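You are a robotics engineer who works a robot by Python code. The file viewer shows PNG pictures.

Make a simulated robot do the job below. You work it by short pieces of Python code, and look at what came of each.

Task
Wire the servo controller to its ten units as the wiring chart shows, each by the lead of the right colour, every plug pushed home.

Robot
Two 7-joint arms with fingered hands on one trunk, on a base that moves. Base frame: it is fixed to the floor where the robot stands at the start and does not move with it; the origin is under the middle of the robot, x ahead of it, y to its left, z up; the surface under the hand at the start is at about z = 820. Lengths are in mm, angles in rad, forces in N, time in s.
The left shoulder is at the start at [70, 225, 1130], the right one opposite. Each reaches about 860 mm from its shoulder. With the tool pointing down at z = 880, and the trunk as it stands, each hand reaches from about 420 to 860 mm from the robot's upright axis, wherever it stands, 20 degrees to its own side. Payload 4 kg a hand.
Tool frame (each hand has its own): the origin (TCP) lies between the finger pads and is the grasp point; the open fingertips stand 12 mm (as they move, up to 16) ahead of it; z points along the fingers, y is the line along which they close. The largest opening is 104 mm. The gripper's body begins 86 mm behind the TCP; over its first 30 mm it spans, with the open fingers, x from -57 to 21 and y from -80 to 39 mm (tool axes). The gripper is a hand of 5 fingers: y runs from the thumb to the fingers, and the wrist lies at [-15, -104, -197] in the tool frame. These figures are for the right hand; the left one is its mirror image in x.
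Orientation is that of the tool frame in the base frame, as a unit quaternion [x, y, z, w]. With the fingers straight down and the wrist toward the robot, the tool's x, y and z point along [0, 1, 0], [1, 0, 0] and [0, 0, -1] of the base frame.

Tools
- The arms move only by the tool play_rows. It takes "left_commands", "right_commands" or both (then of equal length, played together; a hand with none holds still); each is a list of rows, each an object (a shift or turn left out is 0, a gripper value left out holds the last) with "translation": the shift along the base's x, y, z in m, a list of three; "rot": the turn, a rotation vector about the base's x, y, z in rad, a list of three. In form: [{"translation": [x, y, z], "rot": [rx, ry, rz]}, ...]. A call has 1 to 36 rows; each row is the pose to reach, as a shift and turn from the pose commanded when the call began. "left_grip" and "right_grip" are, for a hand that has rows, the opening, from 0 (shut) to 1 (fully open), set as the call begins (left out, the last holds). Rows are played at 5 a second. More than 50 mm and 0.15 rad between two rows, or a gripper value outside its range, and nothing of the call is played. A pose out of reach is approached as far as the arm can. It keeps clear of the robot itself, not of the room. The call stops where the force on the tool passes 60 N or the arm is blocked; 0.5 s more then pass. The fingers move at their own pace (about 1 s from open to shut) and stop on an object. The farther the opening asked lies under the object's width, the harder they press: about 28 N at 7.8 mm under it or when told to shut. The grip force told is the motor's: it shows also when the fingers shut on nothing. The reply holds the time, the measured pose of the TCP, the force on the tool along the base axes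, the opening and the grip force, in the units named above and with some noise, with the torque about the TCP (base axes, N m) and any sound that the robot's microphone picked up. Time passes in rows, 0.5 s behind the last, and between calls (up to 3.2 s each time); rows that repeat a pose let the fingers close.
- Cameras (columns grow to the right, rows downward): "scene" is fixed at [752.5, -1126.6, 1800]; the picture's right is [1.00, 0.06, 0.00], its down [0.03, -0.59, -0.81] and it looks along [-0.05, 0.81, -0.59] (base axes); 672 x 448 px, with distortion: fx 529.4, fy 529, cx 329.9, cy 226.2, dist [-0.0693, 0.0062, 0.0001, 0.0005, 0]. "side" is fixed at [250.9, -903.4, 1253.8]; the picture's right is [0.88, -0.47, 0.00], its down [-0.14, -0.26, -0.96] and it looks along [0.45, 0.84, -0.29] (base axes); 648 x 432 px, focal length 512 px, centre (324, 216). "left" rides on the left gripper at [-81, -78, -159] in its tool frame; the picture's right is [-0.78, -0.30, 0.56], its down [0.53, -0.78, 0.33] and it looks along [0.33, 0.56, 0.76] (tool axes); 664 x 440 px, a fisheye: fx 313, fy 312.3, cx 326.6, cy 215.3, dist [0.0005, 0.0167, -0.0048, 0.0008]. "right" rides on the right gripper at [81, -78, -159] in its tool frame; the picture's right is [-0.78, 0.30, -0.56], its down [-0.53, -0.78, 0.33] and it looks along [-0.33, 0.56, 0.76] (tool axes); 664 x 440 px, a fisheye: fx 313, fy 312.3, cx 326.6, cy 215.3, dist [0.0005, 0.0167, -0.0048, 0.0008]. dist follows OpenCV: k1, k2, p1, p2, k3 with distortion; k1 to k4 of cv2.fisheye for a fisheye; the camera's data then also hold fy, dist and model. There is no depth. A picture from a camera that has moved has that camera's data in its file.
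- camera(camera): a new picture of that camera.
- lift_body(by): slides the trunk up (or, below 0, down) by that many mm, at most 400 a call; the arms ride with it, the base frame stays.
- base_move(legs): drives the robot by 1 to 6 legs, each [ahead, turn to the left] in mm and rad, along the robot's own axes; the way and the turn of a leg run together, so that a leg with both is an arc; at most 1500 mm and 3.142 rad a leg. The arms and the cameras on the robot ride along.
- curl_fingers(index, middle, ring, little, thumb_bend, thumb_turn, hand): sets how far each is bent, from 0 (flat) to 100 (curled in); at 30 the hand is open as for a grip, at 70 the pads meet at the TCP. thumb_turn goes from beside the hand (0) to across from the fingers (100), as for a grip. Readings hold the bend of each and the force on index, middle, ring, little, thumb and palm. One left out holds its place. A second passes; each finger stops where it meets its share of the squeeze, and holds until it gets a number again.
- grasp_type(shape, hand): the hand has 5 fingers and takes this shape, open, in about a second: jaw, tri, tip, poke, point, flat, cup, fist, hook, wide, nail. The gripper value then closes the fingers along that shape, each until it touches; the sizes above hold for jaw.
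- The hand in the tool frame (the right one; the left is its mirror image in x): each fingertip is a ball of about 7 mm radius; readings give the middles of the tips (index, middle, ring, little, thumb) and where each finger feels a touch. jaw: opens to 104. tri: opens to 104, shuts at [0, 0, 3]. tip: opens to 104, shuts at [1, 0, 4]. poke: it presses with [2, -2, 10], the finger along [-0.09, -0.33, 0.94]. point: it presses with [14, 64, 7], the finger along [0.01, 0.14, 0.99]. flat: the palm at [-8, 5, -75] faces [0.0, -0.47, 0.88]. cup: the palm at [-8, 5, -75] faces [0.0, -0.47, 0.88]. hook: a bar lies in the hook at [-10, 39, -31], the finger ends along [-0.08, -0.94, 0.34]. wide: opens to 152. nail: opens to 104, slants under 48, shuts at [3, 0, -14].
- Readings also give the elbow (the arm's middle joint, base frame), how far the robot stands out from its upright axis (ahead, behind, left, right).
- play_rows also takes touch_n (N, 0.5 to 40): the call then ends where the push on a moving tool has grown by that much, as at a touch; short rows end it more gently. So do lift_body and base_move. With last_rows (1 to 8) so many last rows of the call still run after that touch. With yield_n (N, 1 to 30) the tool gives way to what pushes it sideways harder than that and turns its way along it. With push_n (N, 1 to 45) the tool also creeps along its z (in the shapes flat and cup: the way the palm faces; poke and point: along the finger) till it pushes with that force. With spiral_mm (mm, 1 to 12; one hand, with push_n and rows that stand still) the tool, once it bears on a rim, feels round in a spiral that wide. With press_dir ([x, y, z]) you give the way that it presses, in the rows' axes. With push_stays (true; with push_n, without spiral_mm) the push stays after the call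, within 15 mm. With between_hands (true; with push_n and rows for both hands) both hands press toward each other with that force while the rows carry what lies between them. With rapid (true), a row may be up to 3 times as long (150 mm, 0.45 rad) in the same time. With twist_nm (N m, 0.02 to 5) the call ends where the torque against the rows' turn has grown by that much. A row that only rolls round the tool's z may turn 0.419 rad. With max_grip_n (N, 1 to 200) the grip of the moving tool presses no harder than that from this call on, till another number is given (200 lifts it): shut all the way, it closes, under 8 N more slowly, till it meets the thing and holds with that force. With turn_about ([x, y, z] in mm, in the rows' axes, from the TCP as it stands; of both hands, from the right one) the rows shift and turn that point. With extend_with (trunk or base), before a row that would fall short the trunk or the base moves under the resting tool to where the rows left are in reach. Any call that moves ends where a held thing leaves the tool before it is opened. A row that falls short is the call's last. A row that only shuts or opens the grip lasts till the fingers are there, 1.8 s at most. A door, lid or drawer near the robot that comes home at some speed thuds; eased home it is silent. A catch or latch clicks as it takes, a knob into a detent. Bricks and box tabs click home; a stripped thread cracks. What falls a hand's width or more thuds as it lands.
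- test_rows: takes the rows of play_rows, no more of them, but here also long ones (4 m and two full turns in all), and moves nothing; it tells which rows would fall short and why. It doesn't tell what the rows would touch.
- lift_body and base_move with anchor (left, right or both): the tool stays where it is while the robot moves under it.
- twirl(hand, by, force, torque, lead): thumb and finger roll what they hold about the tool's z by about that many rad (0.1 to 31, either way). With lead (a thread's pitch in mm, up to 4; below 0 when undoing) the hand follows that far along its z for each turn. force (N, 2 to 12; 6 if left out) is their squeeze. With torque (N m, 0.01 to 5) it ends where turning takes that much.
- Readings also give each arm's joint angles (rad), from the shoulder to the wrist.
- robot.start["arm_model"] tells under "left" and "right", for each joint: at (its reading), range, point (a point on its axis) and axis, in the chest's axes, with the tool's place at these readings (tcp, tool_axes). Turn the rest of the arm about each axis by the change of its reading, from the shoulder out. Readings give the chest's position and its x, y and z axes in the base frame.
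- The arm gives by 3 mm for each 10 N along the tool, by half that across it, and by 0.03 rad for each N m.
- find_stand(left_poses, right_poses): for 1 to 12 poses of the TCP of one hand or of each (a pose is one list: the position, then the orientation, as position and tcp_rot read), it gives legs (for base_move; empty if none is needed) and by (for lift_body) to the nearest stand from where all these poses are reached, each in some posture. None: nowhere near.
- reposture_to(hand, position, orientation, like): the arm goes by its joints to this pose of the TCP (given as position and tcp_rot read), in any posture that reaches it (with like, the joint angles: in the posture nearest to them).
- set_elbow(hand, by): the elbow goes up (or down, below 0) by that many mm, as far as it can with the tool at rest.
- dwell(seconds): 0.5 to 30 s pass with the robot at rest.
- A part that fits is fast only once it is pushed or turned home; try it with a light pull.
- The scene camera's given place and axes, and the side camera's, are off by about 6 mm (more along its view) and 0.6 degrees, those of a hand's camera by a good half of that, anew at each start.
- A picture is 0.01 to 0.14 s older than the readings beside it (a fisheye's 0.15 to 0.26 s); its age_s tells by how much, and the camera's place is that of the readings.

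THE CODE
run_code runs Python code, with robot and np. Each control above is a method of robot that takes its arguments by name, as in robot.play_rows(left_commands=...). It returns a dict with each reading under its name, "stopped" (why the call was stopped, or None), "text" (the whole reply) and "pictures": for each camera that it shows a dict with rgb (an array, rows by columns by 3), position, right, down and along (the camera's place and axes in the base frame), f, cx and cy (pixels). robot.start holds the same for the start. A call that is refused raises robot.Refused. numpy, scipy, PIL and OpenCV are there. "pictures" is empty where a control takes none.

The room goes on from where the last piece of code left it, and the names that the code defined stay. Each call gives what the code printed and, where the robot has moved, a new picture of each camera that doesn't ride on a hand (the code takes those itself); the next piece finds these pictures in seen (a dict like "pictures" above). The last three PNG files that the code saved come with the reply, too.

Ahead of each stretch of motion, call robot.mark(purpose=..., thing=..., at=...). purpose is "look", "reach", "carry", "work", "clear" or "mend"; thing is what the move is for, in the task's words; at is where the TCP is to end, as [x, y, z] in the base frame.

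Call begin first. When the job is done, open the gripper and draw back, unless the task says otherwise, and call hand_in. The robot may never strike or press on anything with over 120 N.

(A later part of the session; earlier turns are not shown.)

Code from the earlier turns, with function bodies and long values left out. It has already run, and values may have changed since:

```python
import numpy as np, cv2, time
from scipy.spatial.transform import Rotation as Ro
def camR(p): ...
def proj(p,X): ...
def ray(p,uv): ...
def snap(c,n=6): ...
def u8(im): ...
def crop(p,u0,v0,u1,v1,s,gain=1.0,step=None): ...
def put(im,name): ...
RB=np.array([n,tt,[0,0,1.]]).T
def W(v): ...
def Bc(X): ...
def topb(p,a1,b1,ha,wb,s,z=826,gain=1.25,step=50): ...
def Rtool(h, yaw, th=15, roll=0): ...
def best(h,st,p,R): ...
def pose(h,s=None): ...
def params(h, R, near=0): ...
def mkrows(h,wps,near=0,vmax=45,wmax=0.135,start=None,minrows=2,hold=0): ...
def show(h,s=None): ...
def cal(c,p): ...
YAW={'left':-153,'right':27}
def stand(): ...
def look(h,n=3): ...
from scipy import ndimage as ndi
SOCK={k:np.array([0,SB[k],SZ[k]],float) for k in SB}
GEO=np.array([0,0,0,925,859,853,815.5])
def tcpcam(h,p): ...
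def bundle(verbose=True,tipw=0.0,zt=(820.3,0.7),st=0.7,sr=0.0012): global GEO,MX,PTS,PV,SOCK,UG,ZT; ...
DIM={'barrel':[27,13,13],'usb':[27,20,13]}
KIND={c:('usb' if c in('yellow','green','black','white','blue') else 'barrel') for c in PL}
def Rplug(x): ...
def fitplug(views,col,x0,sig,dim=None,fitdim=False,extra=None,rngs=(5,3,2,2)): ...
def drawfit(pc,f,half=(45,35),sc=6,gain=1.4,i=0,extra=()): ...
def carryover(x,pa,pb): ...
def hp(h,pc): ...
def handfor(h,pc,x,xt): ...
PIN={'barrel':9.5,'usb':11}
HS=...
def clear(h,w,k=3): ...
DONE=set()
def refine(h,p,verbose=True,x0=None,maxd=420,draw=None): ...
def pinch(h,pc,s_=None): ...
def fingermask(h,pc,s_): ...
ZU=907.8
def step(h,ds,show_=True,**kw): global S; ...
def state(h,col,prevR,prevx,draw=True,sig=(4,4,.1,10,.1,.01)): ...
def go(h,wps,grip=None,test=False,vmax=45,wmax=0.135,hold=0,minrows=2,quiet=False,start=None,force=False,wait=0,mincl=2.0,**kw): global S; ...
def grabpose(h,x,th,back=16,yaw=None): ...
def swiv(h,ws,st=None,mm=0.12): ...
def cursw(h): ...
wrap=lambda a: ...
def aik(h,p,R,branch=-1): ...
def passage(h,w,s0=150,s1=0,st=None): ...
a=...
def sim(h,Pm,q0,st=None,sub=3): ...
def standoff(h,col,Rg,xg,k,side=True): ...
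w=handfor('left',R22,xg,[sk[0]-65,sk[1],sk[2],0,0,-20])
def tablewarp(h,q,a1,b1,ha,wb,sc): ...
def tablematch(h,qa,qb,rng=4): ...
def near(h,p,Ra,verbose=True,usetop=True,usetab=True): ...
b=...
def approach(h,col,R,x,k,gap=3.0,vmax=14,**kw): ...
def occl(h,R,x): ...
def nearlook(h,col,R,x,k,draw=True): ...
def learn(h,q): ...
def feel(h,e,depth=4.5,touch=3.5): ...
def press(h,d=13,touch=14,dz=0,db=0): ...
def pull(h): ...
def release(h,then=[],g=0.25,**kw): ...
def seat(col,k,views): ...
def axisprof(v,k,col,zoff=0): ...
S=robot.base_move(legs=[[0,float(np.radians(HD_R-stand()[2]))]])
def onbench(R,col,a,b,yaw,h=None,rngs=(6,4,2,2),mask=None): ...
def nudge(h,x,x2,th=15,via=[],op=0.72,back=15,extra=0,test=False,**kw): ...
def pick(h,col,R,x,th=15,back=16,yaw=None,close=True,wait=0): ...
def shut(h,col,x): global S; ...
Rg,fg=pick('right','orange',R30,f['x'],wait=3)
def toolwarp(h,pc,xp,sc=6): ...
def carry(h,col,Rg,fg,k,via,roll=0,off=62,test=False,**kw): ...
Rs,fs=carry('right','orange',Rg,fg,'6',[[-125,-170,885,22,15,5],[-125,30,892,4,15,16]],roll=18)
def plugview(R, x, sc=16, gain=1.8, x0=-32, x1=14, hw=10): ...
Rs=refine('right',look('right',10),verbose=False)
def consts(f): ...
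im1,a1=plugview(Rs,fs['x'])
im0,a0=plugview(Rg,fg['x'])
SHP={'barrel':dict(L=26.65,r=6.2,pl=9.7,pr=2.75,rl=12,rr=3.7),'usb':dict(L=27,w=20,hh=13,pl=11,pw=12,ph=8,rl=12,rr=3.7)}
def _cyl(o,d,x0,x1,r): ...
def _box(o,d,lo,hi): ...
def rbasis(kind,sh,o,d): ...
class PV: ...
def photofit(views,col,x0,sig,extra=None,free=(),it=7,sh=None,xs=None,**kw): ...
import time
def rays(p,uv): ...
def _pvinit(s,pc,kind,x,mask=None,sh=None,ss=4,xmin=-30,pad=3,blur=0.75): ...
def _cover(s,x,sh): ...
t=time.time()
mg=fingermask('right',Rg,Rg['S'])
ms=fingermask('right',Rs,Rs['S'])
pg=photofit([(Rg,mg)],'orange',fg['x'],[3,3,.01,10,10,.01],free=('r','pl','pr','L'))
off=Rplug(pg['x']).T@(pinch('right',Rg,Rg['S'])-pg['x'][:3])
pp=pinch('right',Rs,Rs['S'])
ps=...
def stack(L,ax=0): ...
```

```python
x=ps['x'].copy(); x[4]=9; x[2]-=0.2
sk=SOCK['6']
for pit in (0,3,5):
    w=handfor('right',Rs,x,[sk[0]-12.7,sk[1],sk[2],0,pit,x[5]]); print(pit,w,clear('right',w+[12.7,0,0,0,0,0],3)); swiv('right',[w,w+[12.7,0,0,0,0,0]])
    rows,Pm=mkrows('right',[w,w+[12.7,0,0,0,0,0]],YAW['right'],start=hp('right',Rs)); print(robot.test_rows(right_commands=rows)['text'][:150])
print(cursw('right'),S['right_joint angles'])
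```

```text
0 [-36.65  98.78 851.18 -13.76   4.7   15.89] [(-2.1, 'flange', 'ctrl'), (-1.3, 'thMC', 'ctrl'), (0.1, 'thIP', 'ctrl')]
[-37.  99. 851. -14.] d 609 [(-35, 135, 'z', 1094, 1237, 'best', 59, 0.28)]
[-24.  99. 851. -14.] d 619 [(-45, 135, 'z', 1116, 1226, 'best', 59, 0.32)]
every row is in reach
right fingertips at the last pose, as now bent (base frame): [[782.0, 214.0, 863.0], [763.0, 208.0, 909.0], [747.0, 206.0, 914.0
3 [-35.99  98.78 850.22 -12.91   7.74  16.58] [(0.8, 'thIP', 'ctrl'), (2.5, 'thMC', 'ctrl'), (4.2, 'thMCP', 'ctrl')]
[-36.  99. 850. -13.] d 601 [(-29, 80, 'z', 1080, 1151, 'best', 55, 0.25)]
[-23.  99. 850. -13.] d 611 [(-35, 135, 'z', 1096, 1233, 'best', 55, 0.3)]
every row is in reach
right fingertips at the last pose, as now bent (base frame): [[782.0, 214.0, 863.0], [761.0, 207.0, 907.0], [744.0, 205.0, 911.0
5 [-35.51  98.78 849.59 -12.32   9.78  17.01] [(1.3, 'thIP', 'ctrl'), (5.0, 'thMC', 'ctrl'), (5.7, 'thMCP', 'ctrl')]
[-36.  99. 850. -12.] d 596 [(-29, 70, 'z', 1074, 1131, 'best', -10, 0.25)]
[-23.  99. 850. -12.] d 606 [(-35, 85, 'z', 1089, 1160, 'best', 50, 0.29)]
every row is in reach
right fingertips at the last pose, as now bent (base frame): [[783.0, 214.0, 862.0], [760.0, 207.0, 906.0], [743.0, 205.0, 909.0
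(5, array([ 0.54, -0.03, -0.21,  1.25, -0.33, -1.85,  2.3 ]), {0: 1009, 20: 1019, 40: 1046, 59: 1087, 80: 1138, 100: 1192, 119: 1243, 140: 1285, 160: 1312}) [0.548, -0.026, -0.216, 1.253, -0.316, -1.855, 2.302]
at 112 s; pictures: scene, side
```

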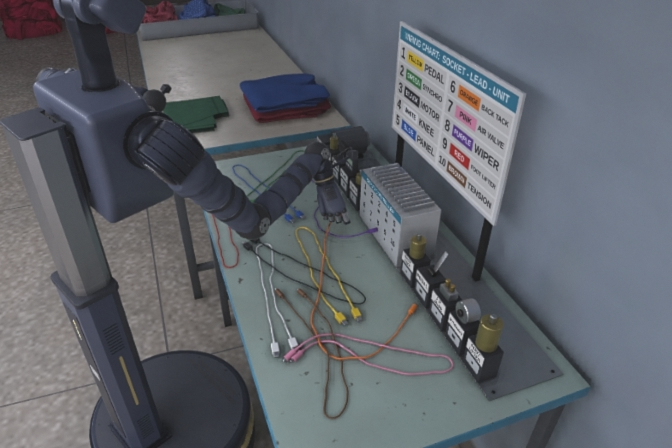

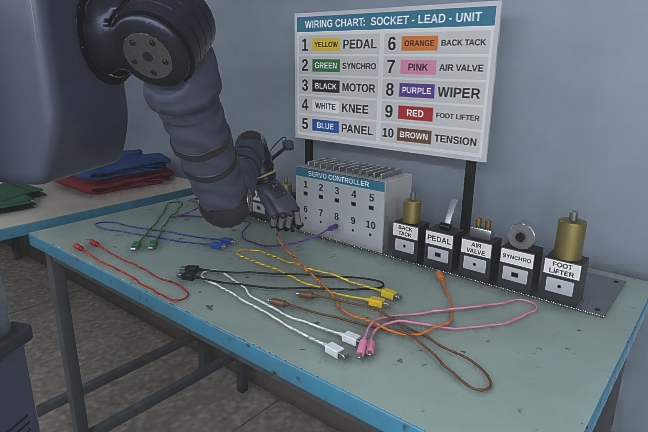

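```python
SHP['barrel'].update(L=26.,r=6.25,pl=9.3,pr=2.85)
def fmask(h,pc,s_=None):
    # thumb in front of the plug is masked whole; the index only where it is not behind the plug
    s_=s_ or pc['S']; m=np.zeros(pc['rgb'].shape[:2],np.uint8); q,R=tcpcam(h,pc['raw']); pr=cal(h,pc['raw']); T=np.array(s_[h+'_fingertips'])
    for t,e,r0,r1 in [(T[0]+[0,3.5,-1],[0,14,-6],8.0,9.5),(T[4],[0,-22,0],9.3,10)]:
        for f in np.linspace(0,1,6):
            X=q+R@(t+f*np.array(e)); uv=proj(pr,X); cv2.circle(m,(int(round(uv[0])),int(round(uv[1]))),int((r0+(r1-r0)*f)*313/np.linalg.norm(X-pr['position'])),1,-1)
    return m
def occl2(h,R,x):
    m=fmask(h,R); c=Bc(R['position'])
    if c[0]>GEO[0]-1:
        zt=ZU if abs(x[1])>140 else 994.
        q=proj(R,W(np.array([[GEO[0]-1.2*(c[2]-zt)/110,x[1]+b,zt] for b in np.linspace(-70,70,57)]+[[GEO[0]+40,x[1]+b,zt] for b in np.linspace(70,-70,57)])))
        cv2.fillPoly(m,[np.round(q).astype(np.int32)],1)
    return m
def tipof(x,kind): return x[:3]+Rplug(x)@[PIN[kind],0,0]
def nearlook2(h,col,R,x,k,sig=(.7,1,.5,3,2,.01)):
    P=look(h,3); Rn=near(h,P,R); Rn['S']=P['S']; x0=carryover(x,R,Rn); kind=KIND[col]; pp=pinch(h,Rn); off=Rplug(x0).T@(pp-x0[:3])
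    try:
        f=photofit([(Rn,occl2(h,Rn,x0))],col,x0,sig,extra=lambda y:(Rplug(y).T@(pp-y[:3])-off)/[1,.5,.3],it=5); ims=[f['V'][0].pic(5)]
    except Exception as e: print('no fit',e); f=dict(x=x0,dim=np.array(DIM[kind]),kind=kind,D=[(0,0,0,[])],rms=0,n=0); ims=[]
    e=tipof(f['x'],kind)-SOCK[k]; print('rigid',x0,tipof(x0,kind)-SOCK[k],'\nfit  ',f['x'],round(f['rms'],2),f['n'],'tip-socket',e)
    put(stack([np.hstack([drawfit(Rn,f,(48,34),5,gain=1.7),cv2.resize(crop(Rn,0,0,664,440,1,1.3,100),(513,340))])]+ims),'b.png')
    return Rn,f,e
def approach2(h,col,R,x,k,gap=3.0,yaw=0,pitch=0,vmax=14,test=False,**kw):
    sk=SOCK[k]; kind=KIND[col]; xt=np.array([0,0,0,yaw,pitch,x[5] if kind=='barrel' else 0.]); xt[:3]=sk-[gap,0,0]-Rplug(xt)@[PIN[kind],0,0]
    w=handfor(h,R,x,xt); print('to',w,'home clearance',clear(h,w+[PIN[kind]+gap-1,0,0,0,0,0],3))
    if test: return
    learn(h,R); go(h,[w],start=hp(h,R),vmax=vmax,wmax=0.06,hold=3,**kw)
    return nearlook2(h,col,R,x,k)
approach2('right','orange',Rs,x,'6',yaw=2.5,pitch=3,test=True)
robot.mark(purpose='carry',thing='orange plug to socket 6',at=W([-25,98,850]).tolist())
Rn,f,e=approach2('right','orange',Rs,x,'6',yaw=2.5,pitch=3)
```

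```text
to [-36.04  97.57 849.71 -10.41   7.74  16.58] home clearance [(3.3, 'thIP', 'ctrl'), (4.5, 'thMC', 'ctrl'), (6.5, 'thMCP', 'ctrl')]
to [-36.04  97.57 849.71 -10.41   7.74  16.58] home clearance [(3.3, 'thIP', 'ctrl'), (4.5, 'thMC', 'ctrl'), (6.5, 'thMCP', 'ctrl')]
{'TENSIONr': -1.2}
right t 113.8 p [-39.43  96.67 851.3 ] ypr [-10.68   8.06  16.29] F [-0.27 -0.64 -0.5 ] T [0.01 0.01 0.  ] open 4.6 grip 12.8 stopped None
   q [0.757, -0.033, -0.131, 0.908, -0.288, -1.824, 2.34] elbow [-335.83  -23.29 1056.8 ] ff [12.0, 0.0, 0.0, 0.0, 11.6, 0.1] chest [-707.63   30.82 1282.  ]
near [ 2.34  2.41 -3.21] [-0.07  0.02  0.23] sd [0.22 0.15 0.19] {'TENSIONf': -0.02, 'c10l': 0.09, 'c10r': -0.08, 'c11l': -0.12, 'c11r': -0.05} table 7 0.42
rigid [-19.91  95.35 862.74   2.39   3.41  17.65] [-5.01 -0.89 -0.11] 
fit   [-19.91  95.35 862.74   2.39   3.41  17.65] nan 0 tip-socket [-5.01 -0.89 -0.11]
at 114 s; pictures: scene, side, b.png
```

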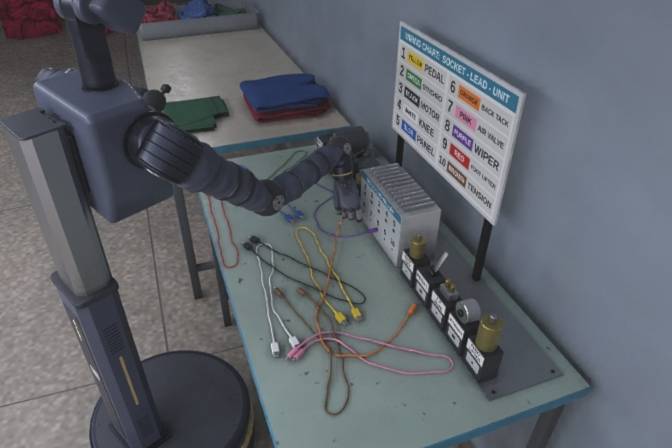

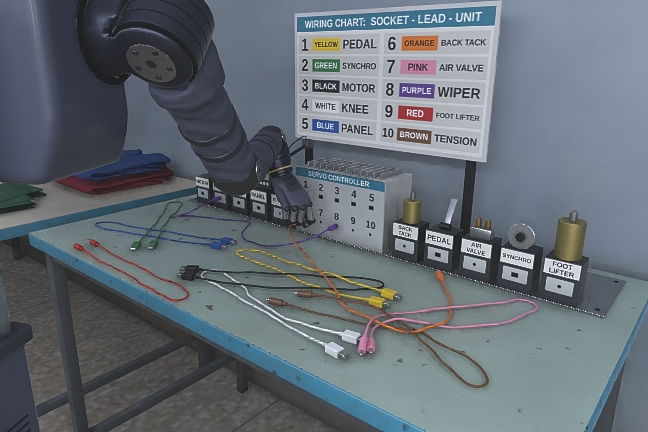

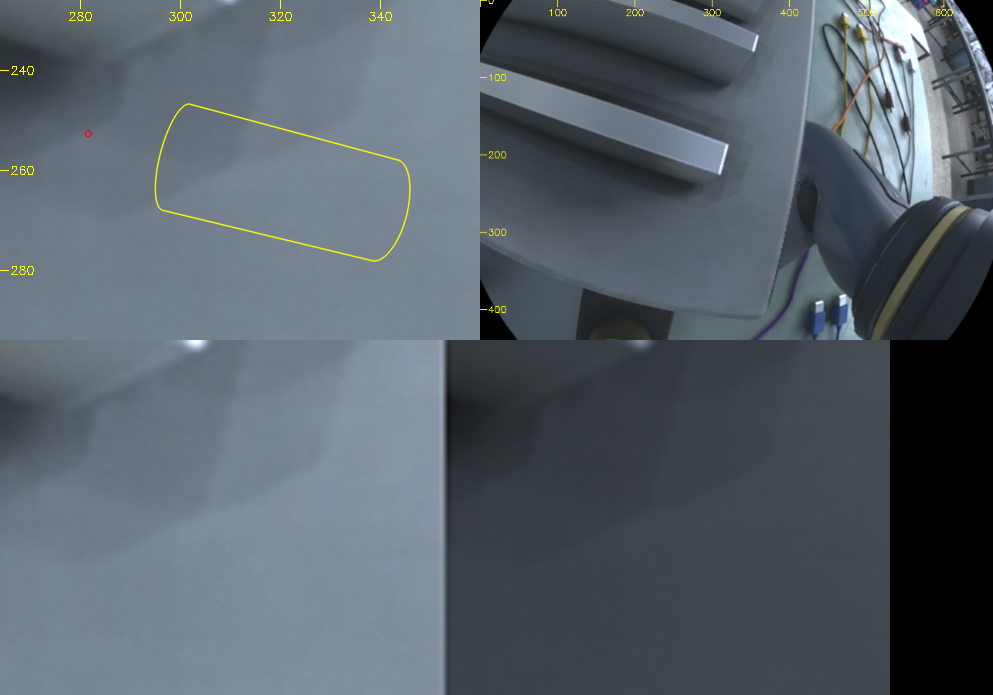

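```python
print(Rs['dx'],Bc(Rn['position']))
robot.mark(purpose='work',thing='orange plug into socket 6',at=W([-24,97.5,850]).tolist())
feel('right',e)
Rn2,f2,e2=nearlook2('right','orange',Rs,x,'6')
```

```text
[ 1.1   1.15 -2.79  0.    0.    0.01] [  22.17  116.42 1032.99]
right t 115.9 p [-32.69  99.24 852.5 ] ypr [-10.26   8.48  16.35] F [-0.72  3.67  2.1 ] T [-0.03 -0.04  0.12] open 5.4 grip 26.5 stopped stopped in row 8 (right hand): the force on the tool changed by as much as was asked; the commanded pose now lies on the row's line, as far along as the tool got
   q [0.792, -0.035, -0.129, 0.852, -0.288, -1.798, 2.342] elbow [-330.21  -15.68 1065.  ] ff [22.8, 0.0, 0.0, 0.0, 26.3, 0.0] chest [-707.7    31.94 1281.9 ]
   tips [4.3, 7.7, -12.9] [3.7, -12.7, -15.3] [[1.9, 4.8, -11.4], None, None, None, [5.1, -8.1, -12.9]]
   >> stopped in row 8 (right hand): the force on the tool changed by as much as was asked; the commanded pose now lies on the row's line, as far along as the tool got
near [-0.75  1.59 -2.97] [-0.05 -0.02  0.25] sd [0.23 0.18 0.18] {'TENSIONf': -1.24, 'TENSIONr': 0.22, 'c10l': 0.14, 'c10r': -0.05, 'c11l': -0.28, 'c11r': -0.19, 'ctf': 0.12} table 3 0.9
rigid [-15.04  99.43 864.12   2.66   3.6   17.69] [-0.15  3.24  1.3 ] 
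fit   [-15.04  99.43 864.12   2.66   3.6   17.69] nan 0 tip-socket [-0.15  3.24  1.3 ]
at 116 s; pictures: scene, side, b.png
```

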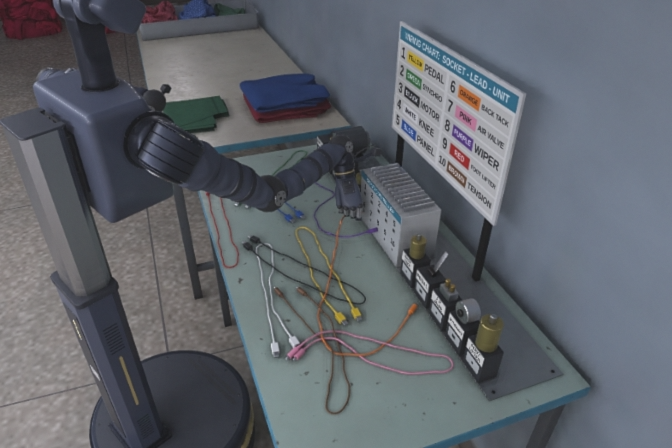

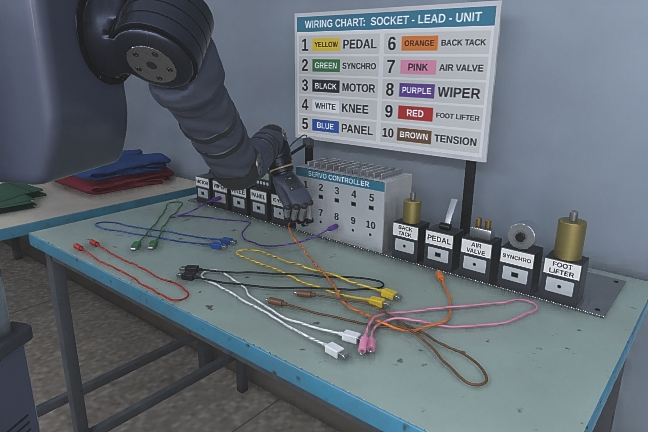

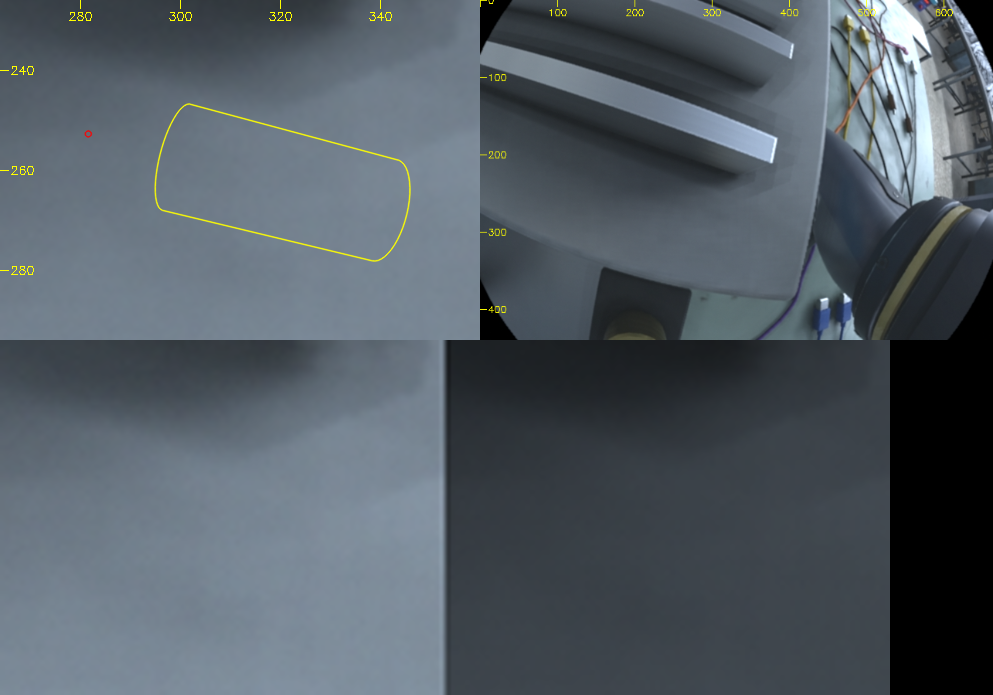

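```python
def step2(h,ds,show_=True,**kw):
    global S
    p,R=pose(h); T=np.array(S[h+'_fingertips']); r=R@((T[0]+T[4])/2); rows=[]
    for d in ds:
        d=np.r_[d,np.zeros(6-len(d))]; M=Rplug([0,0,0,d[3],d[4],d[5]])
        rows.append(dict(translation=(RB@(d[:3]+r-M@r)/1000).tolist(),rot=(RB@Ro.from_matrix(M).as_rotvec()).tolist()))
    S=robot.play_rows(**{h+'_commands':rows},**kw); YAW[h]=params(h,pose(h)[1],YAW[h])[0]
    if show_: show(h); print('   tips',S[h+'_fingertips'][0],S[h+'_fingertips'][4],S.get(h+'_touch'))
    for l in S['text'].split('\n'):
        if not l.startswith(('left_','right_','clock','trunk travel','robot x','stands out','chest ')) and 'joints allow' not in l: print('   >>',l)
ds=[[a,0,0.3*min(1,a/3),min(5,a*1.25)] for a in (1,2,3,4,4,4)]
step2('right',ds,touch_n=8)
Rn2,f2,e2=nearlook2('right','orange',Rs,x,'6')
```

```text
right t 117.4 p [-31.61  99.21 851.6 ] ypr [-5.38  8.1  16.6 ] F [-5.97  2.32  1.5 ] T [-0.02 -0.11  0.04] open 4.8 grip 28.0 stopped None
   q [0.778, -0.021, -0.145, 0.878, -0.272, -1.78, 2.262] elbow [-330.06  -21.72 1061.3 ] ff [25.9, 0.1, 0.0, 0.0, 26.6, 0.0] chest [-707.93   30.63 1282.4 ]
   tips [4.3, 7.7, -12.9] [4.2, -12.2, -15.3] [[2.6, 3.9, -11.9], None, None, None, [5.1, -8.5, -13.6]]
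near [ 1.24  2.11 -2.98] [-0.02  0.07  0.15] sd [0.24 0.21 0.16] {'TENSIONf': 0.1, 'TENSIONr': 0.17, 'c10l': 0.15, 'c10r': -0.03, 'c11l': -0.68, 'c11r': -0.54, 'ctf': -1.07} table 8 0.41
rigid [-11.11  99.97 863.38   7.54   3.29  17.98] [3.72 4.6  0.52] 
fit   [-11.11  99.97 863.38   7.54   3.29  17.98] nan 0 tip-socket [3.72 4.6  0.52]
at 117 s; pictures: scene, side, b.png
```

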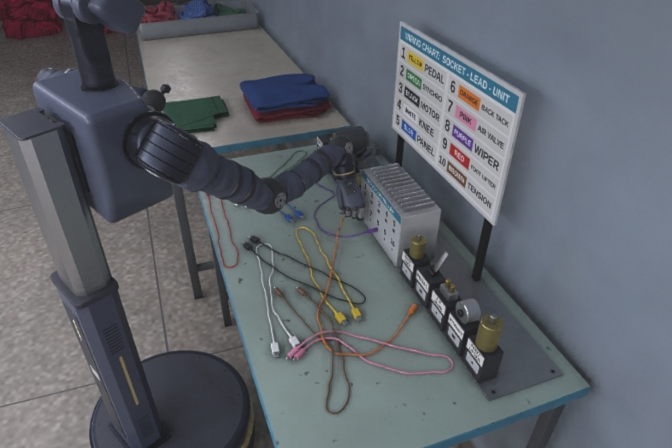

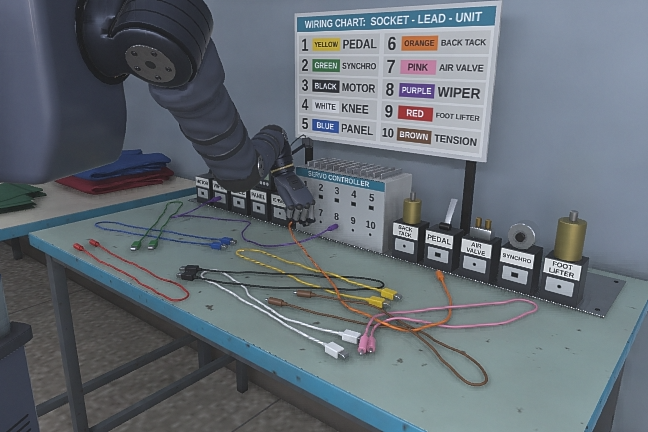

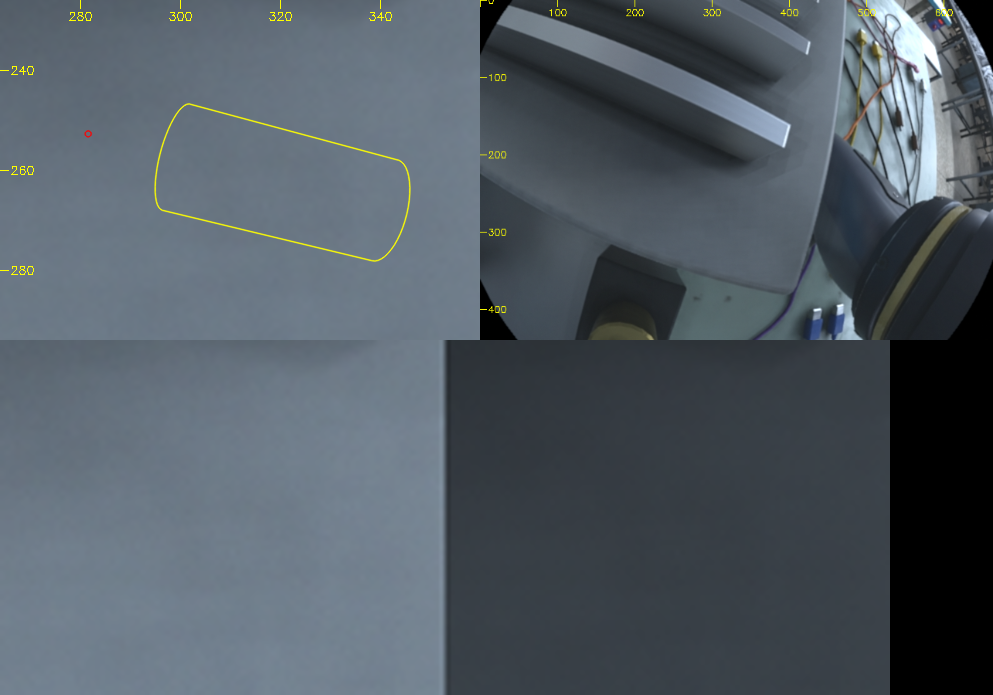

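```python
ds=[[a,0.4*min(1,a/3),0.2*min(1,a/3),min(2,a*.5)] for a in (1.5,3,4.5,6,7.5,9,10,10,10)]
step2('right',ds,touch_n=9)
Rn2,f2,e2=nearlook2('right','orange',Rs,x,'6')
```

```text
right t 119.4 p [-24.67  98.44 852.1 ] ypr [-3.76  8.08 16.41] F [-9.64  0.83  1.1 ] T [-0.   -0.14  0.01] open 4.8 grip 27.9 stopped None
   q [0.799, -0.012, -0.148, 0.84, -0.267, -1.752, 2.232] elbow [-324.69  -20.09 1069.2 ] ff [25.8, 0.1, 0.1, 0.0, 25.6, 0.0] chest [-708.45   30.41 1282.3 ]
   tips [4.3, 7.7, -12.9] [3.1, -11.6, -15.7] [[2.5, 4.0, -11.7], None, None, None, [3.8, -8.1, -13.7]]
   >> heard: snap
near [-0.45  1.25 -3.26] [ 0.06 -0.07  0.17] sd [0.24 0.19 0.14] {'TENSIONf': -1.24, 'TENSIONr': 0.05, 'c10l': 0.08, 'c10r': -0.06, 'c11r': -0.62, 'ctf': 0.11} table 5 0.7
rigid [ -5.75  99.34 863.18   9.33   3.44  17.91] [9.03 4.27 0.34] 
fit   [ -5.75  99.34 863.18   9.33   3.44  17.91] nan 0 tip-socket [9.03 4.27 0.34]
at 119 s; pictures: scene, side, b.png
```

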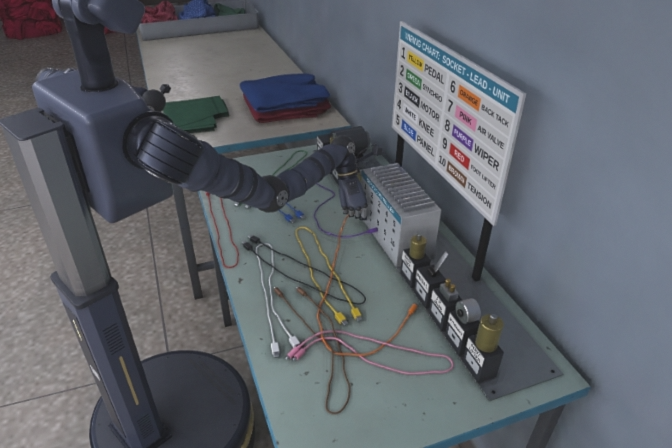

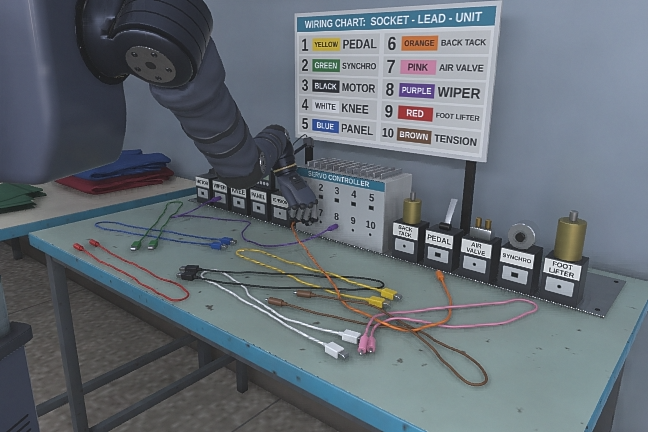

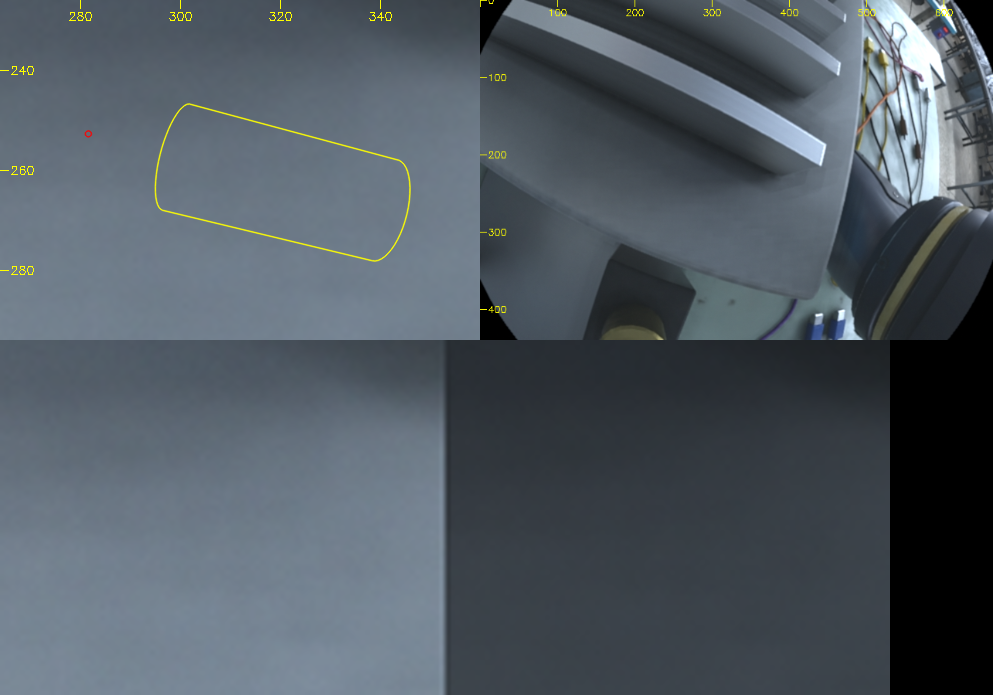

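```python
def pull(h,extra=0.5):
    F=(np.array(S[h+'_wrist_force'])@RB)[0]; p0=pose(h)[0]
    step(h,[[-a,0,0] for a in np.r_[np.arange(1,8)*1.0,7,7]],touch_n=float(np.clip(-F+extra,2,20))); F1=(np.array(S[h+'_wrist_force'])@RB)[0]
    print('pull: force',round(F,1),'->',round(F1,1),'moved',pose(h)[0]-p0)
pull('right')
sc_=cal('scene',snap('scene',4)); sd_=cal('side',snap('side',4))
put(stack([topb(sc_,20,-200,140,200,4,z=826,step=20),topb(sd_,20,-200,140,200,4,z=826,step=20)]),'a.png')
f1=fitplug([(sc_,None,1),(sd_,None,1)],'orange',[-23,-289,ZT+6.2,38,0,0],[6,6,.01,10,.01,.01]); print(f1['x'],f1['rms'],f1['n'])
```

```text
right t 121.4 p [-24.6   97.32 851.9 ] ypr [-3.61  8.33 16.36] F [1.54 1.84 1.5 ] T [-0.02  0.01  0.08] open 4.7 grip 27.5 stopped None
   q [0.785, -0.014, -0.148, 0.866, -0.272, -1.763, 2.232] elbow [-328.56  -24.86 1065.4 ] ff [25.4, 0.0, 0.0, 0.0, 26.4, 0.0] chest [-706.35   31.26 1283.1 ]
   tips [4.3, 7.7, -12.9] [4.4, -12.1, -16.1] [[2.9, 4.3, -12.0], None, None, None, [5.4, -7.6, -12.4]]
pull: force -9.6 -> 1.5 moved [ 0.07 -1.12 -0.2 ]
[ -26.47 -294.02  825.57   38.51   -0.     -0.  ] 0.27184065996290185 30
at 121 s; pictures: scene, side, a.png
```

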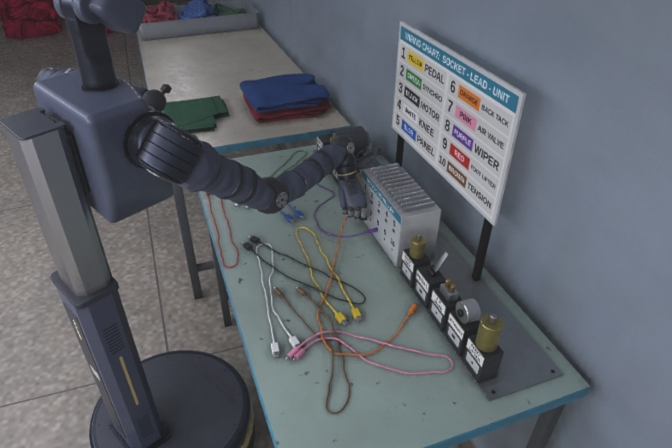

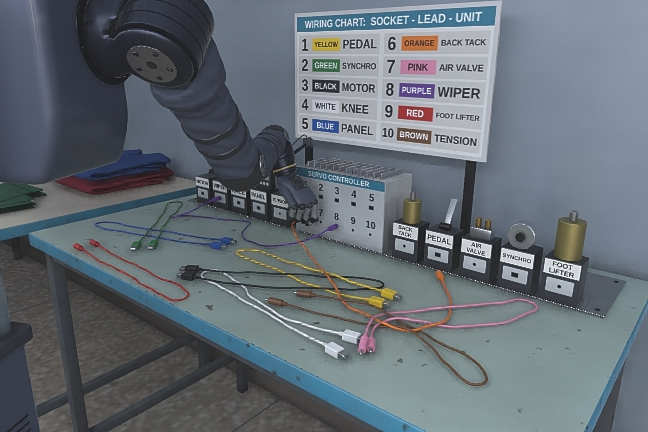

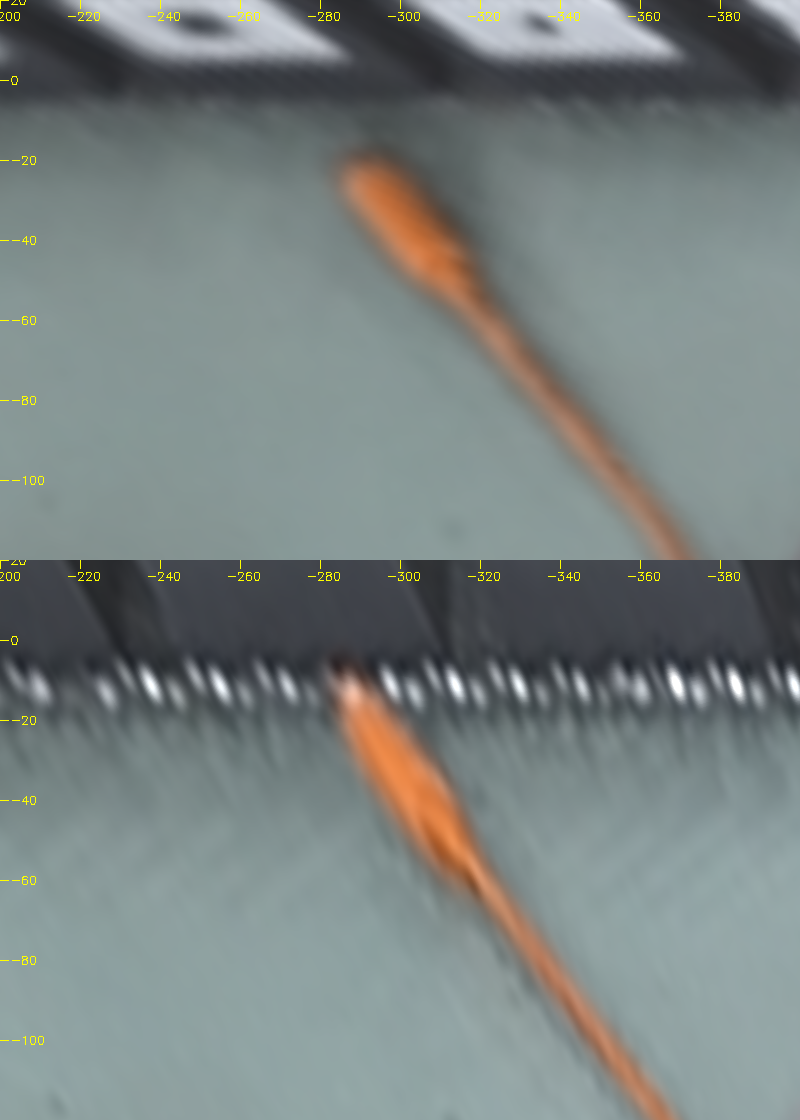

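```python
step('right',[[-1,0,0],[-2,0,0],[-2,0,0],[-2,0,0]],touch_n=3)
print(HS)
x2=f1['x']
for yaw in (38,30,22):
    for th in (15,25,35):
        w=grabpose('right',x2,th,16,yaw); print(yaw,th,w[:3],clear('right',w,3),best('right',stand(),w[:3],Rtool('right',*w[3:]))[0])
```

```text
right t 122.5 p [-24.76  97.72 851.8 ] ypr [-3.49  8.35 16.35] F [0.56 1.83 0.9 ] T [-0.03 -0.01  0.03] open 4.8 grip 28.3 stopped stopped in row 3 (right hand): the force on the tool changed by as much as was asked; the commanded pose now lies on the row's line, as far along as the tool got
   q [0.785, -0.014, -0.148, 0.867, -0.272, -1.761, 2.231] elbow [-328.56  -24.86 1065.4 ] ff [27.2, 0.0, 0.0, 0.1, 27.1, 0.1] chest [-706.3    31.13 1283.  ]
   tips [4.3, 7.7, -12.9] [4.4, -12.1, -16.1] [[2.6, 2.8, -12.2], None, None, None, [4.3, -8.2, -13.6]]
   >> stopped in row 3 (right hand): the force on the tool changed by as much as was asked; the commanded pose now lies on the row's line, as far along as the tool got
{'idxMCP': ([12, 28, -80], 12), 'idxPIP': ([4, 34, -38], 10), 'thCMC': ([6, -42, -105], 17), 'thMC': ([5, -44, -75], 16), 'thMCP': ([3, -44, -48], 11), 'thIP': ([3, -40, -16], 9), 'tipT': ([2, -18, -15], 8), 'palm1': ([8, 0, -100], 13), 'palm2': ([8, -55, -120], 13), 'flange': ([-15, -62, -140], 42), 'wrist': ([-15, -104, -197], 46), 'cam': ([89, -92, -178], 25), 'lens': ([81, -78, -159], 8), 'brk': ([50, -85, -172], 12), 'lit': ([-45, 15, -45], 12), 'litMCP': ([-46, 15, -82], 12)}
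38 15 [ -37.58 -304.4   813.89] [(6.2, 'idxPIP', 'AIR'), (10.4, 'idxMCP', 'AIR'), (18.3, 'idxMCP', 'PEDAL')] 1.0219879954163393
38 25 [ -35.57 -302.83  814.26] [(9.3, 'idxPIP', 'AIR'), (19.2, 'idxMCP', 'AIR'), (22.1, 'idxPIP', 'PEDAL')] 0.9418630898741257
38 35 [ -33.64 -301.32  815.07] [(12.1, 'idxPIP', 'AIR'), (25.6, 'idxPIP', 'PEDAL'), (27.6, 'idxMCP', 'AIR')] 0.8445359684035529
30 15 [ -37.65 -304.59  813.89] [(10.7, 'idxPIP', 'AIR'), (14.4, 'idxMCP', 'AIR'), (22.2, 'idxMCP', 'PEDAL')] 0.9143466838472991
30 25 [ -35.44 -303.32  814.26] [(14.0, 'idxPIP', 'AIR'), (24.1, 'idxMCP', 'AIR'), (26.4, 'idxPIP', 'PEDAL')] 0.9791110011250674
30 35 [ -33.32 -302.09  815.07] [(17.2, 'idxPIP', 'AIR'), (29.9, 'idxPIP', 'PEDAL'), (33.4, 'idxMCP', 'AIR')] 0.8836156454861028
22 15 [ -37.75 -304.77  813.89] [(15.4, 'idxPIP', 'AIR'), (18.5, 'idxMCP', 'AIR'), (23.8, 'cam', 'BACKtop')] 0.7983155882719846
22 25 [ -35.38 -303.82  814.26] [(19.0, 'idxPIP', 'AIR'), (29.0, 'idxMCP', 'AIR'), (30.6, 'idxPIP', 'PEDAL')] 0.8869974345423972
22 35 [ -33.11 -302.9   815.07] [(22.4, 'idxPIP', 'AIR'), (33.1, 'tipT', 'PEDAL'), (34.0, 'idxPIP', 'PEDAL')] 0.8005851351457901
at 122 s; pictures: scene, side
```

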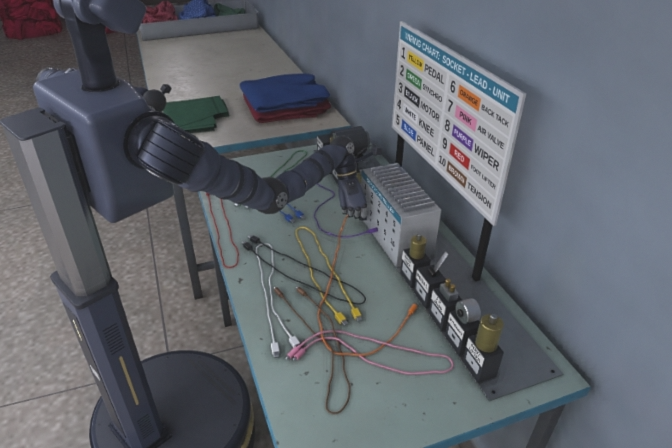

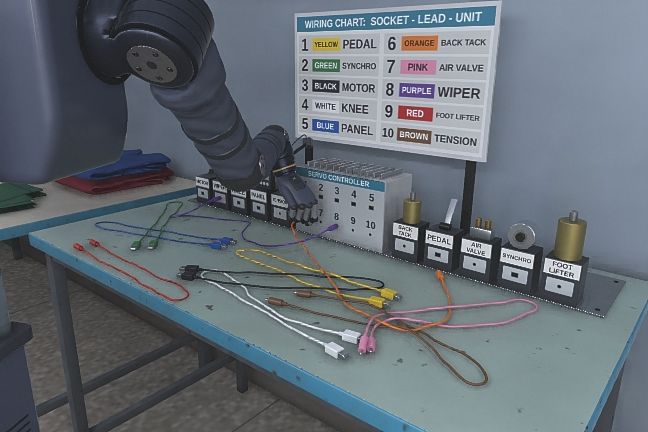

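```python
DONE.add('6')
w=grabpose('right',x2,24,16,36); hov=w+[-7,-5,32,0,0,0]
path=[[-85,-10,912,6,14,8],[-75,-220,895,28,22,0],hov]
release('right',then=path,test=True)
robot.mark(purpose='clear',thing='orange plug in socket 6',at=W([-47,97,897]).tolist())
p,R=pose('right'); e=params('right',R,YAW['right']); up=-R[:,2]; up[0]=0; up/=np.linalg.norm(up)
robot.mark(purpose='reach',thing='second orange plug',at=W(w[:3]).tolist()) if False else None
```

```text
15 every row is in reach
right fingertips at the last pose, as now bent (base frame): [[925.0, -161.0, 861.0], [901.0, -182.0, 897.0], [890.0, -195.0, 896.0], [882.0, -206.0, 896.0], [907.0, -151.0, 863.0]] [(588, 0.31), (560, 0.23), (520, 0.15), (484, 0.15), (457, 0.22), (434, 0.28), (416, 0.31), (404, 0.43), (401, 0.56), (412, 0.64), (437, 0.75), (459, 0.84), (470, 0.88)]
clearance ((9.4, 'thIP', 'ctrl'), 0)
at 123 s; pictures: scene, side
```

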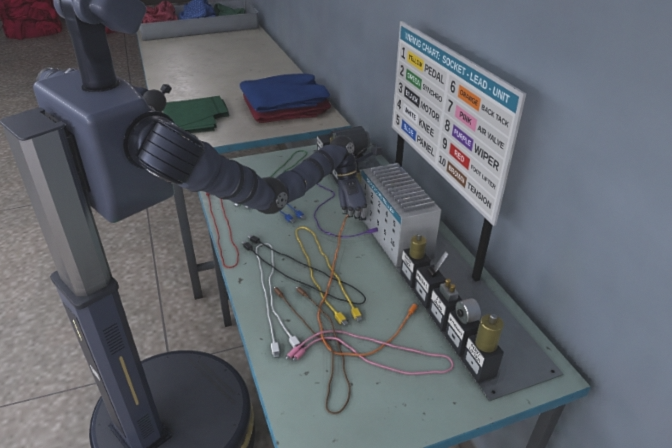

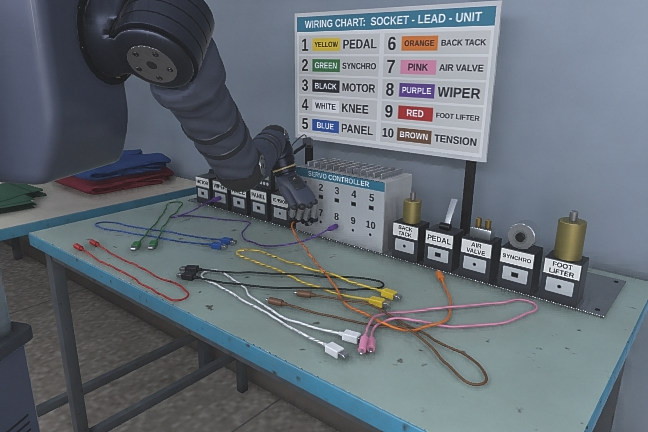

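```python
robot.mark(purpose='clear',thing='orange plug in socket 6',at=W([-88,55,905]).tolist())
release('right',then=[[-88,55,905,2,13,11]],hold=1)
V1=look('right')
robot.mark(purpose='reach',thing='second orange plug',at=W(w[:3]).tolist())
go('right',[[-85,-90,905,16,18,3],[-70,-240,888,31,23,0],hov],hold=3)
R=refine('right',look('right')); f=onbench(R,'orange',x2[0],x2[1],x2[3],mask=fmask('right',R))
put(stack([crop(V1,0,0,664,440,1,1.3,100),crop(R,0,0,664,440,1,1.3,100),drawfit(R,f,(50,35),6,gain=1.6)]),'a.png')
```

```text
right t 125.3 p [-88.51  55.24 903.3 ] ypr [ 2.06 12.75 11.12] F [ 0.34 -0.47 -0.1 ] T [-0.03 -0.01 -0.01] open 26.4 grip 0.1 stopped None
   q [0.517, -0.044, -0.12, 1.464, -0.52, -2.014, 1.993] elbow [-388.91  -47.27 1008.  ] ff [0.0, 0.0, 0.0, 0.0, 0.1, 0.0] chest [-706.56   31.03 1282.6 ]
right t 128.2 p [ -44.66 -307.39  847.  ] ypr [35.83 24.2   0.14] F [0.3 0.2 0. ] T [ 0.01 -0.02 -0.03] open 26.4 grip 0.1 stopped None
   q [-0.187, 0.593, 0.375, 1.635, 0.136, -1.061, 1.388] elbow [-484.43 -323.61 1012.4 ] ff [0.0, 0.1, 0.0, 0.0, 0.1, 0.1] chest [-706.51   30.89 1283.1 ]
refine n 367 ['AIR', 'BACK', 'FOOT', 'PEDAL', 'SYNCHRO', 'ctrl'] [ 2.54 -1.05 -2.39] [ 0.04 -0.08  0.09] sd [0.16 0.16 0.12] med 0.17 bias [-0.07  0.05]
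orange [ -26.15 -293.81  825.57   39.26] 0.19 43
at 128 s; pictures: scene, side, a.png
```

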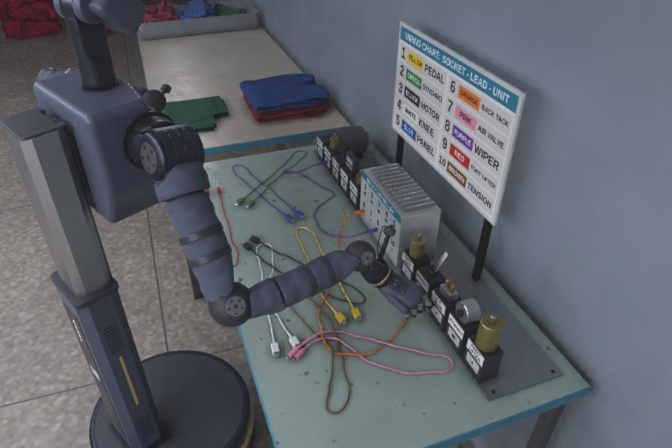

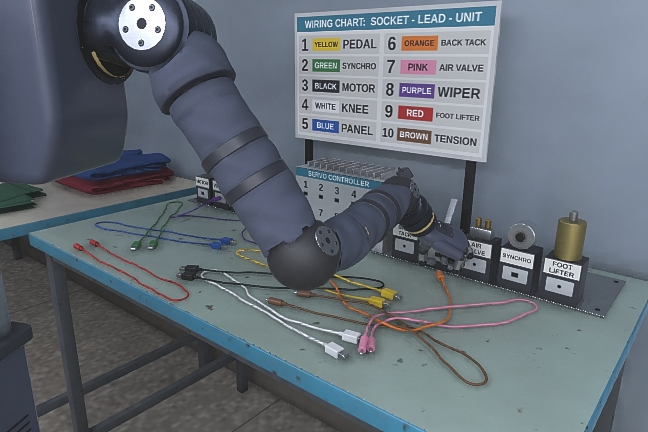

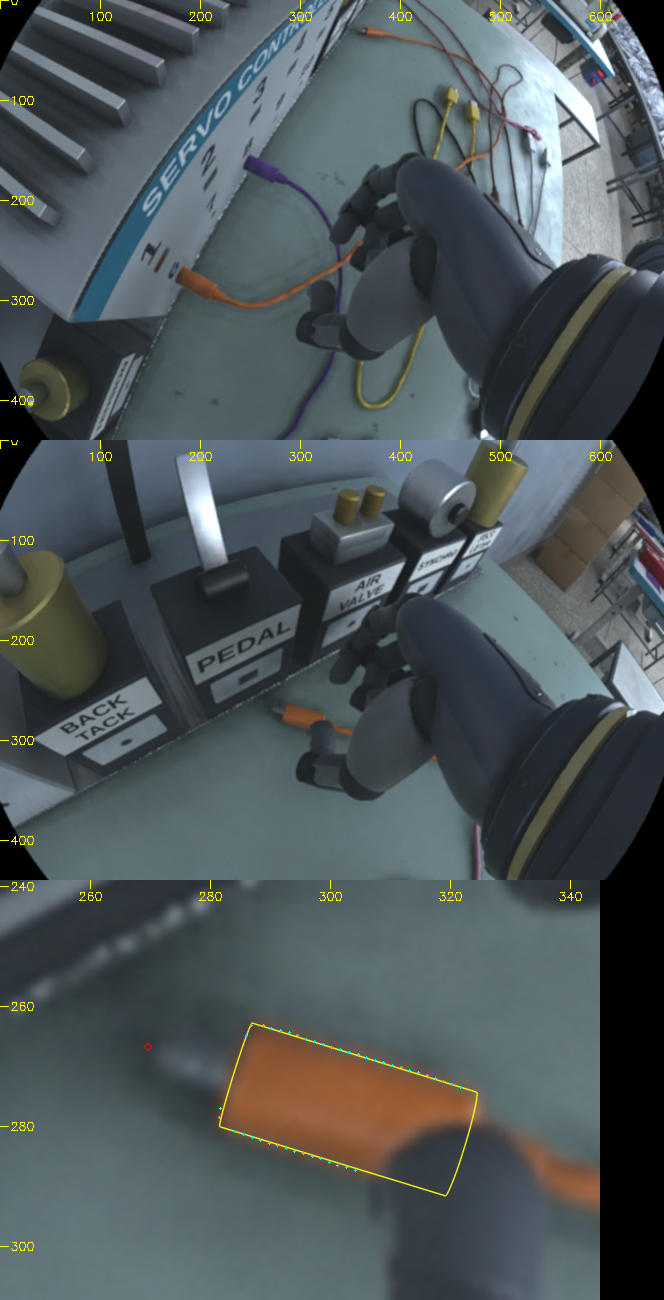

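```python
R1=refine('right',V1,verbose=False); R1['h']='right'; seat('orange','6',[R1])
Rg,fg=pick('right','orange',R,f['x'],th=24)
```

```text
seat orange 6 gap 0.55 [ 0.48 -0.46 -0.  ] 54 0.25
grab [ -35.34 -302.87  814.21   39.26   24.      0.  ] [(7.8, 'idxPIP', 'AIR'), (17.2, 'idxMCP', 'AIR')]
   >> stopped in row 11 (right hand): the force on the tool changed by as much as was asked; the commanded pose now lies on the row's line, as far along as the tool got
   at [ -37.11 -304.18  813.4 ] tips [2.1, 19.9, -14.4] [3.2, -21.0, -15.2] [None, None, None, None, [-1.8, -22.7, -7.1]]
right t 134.3 p [ -36.73 -303.8   814.3 ] ypr [39.01 24.12 -0.22] F [-0.09 -0.72  2.4 ] T [-0.03  0.01  0.02] open 5.9 grip 28.2 stopped None
   q [-0.154, 0.579, 0.33, 1.508, 0.136, -0.922, 1.34] elbow [-482.06 -317.77 1011.1 ] ff [24.5, 0.0, 0.1, 0.1, 24.6, 0.0] chest [-708.07   31.56 1281.  ]
   tips [4.8, 8.2, -13.6] [3.1, -13.0, -15.9] [[5.0, 5.3, -13.0], None, None, None, [3.9, -7.8, -13.0]]
refine n 376 ['AIR', 'BACK', 'FOOT', 'PEDAL', 'SYNCHRO', 'ctrl'] [ 1.38 -1.36 -2.05] [ 0.   -0.    0.06] sd [0.13 0.11 0.09] med 0.19 bias [-0.19 -0.  ]
held [ -25.18 -294.66  825.57   40.7    -0.      0.  ] 0.27 22 pinch in plug [-15.28   0.68   1.77]
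at 134 s; pictures: scene, side, a.png
```

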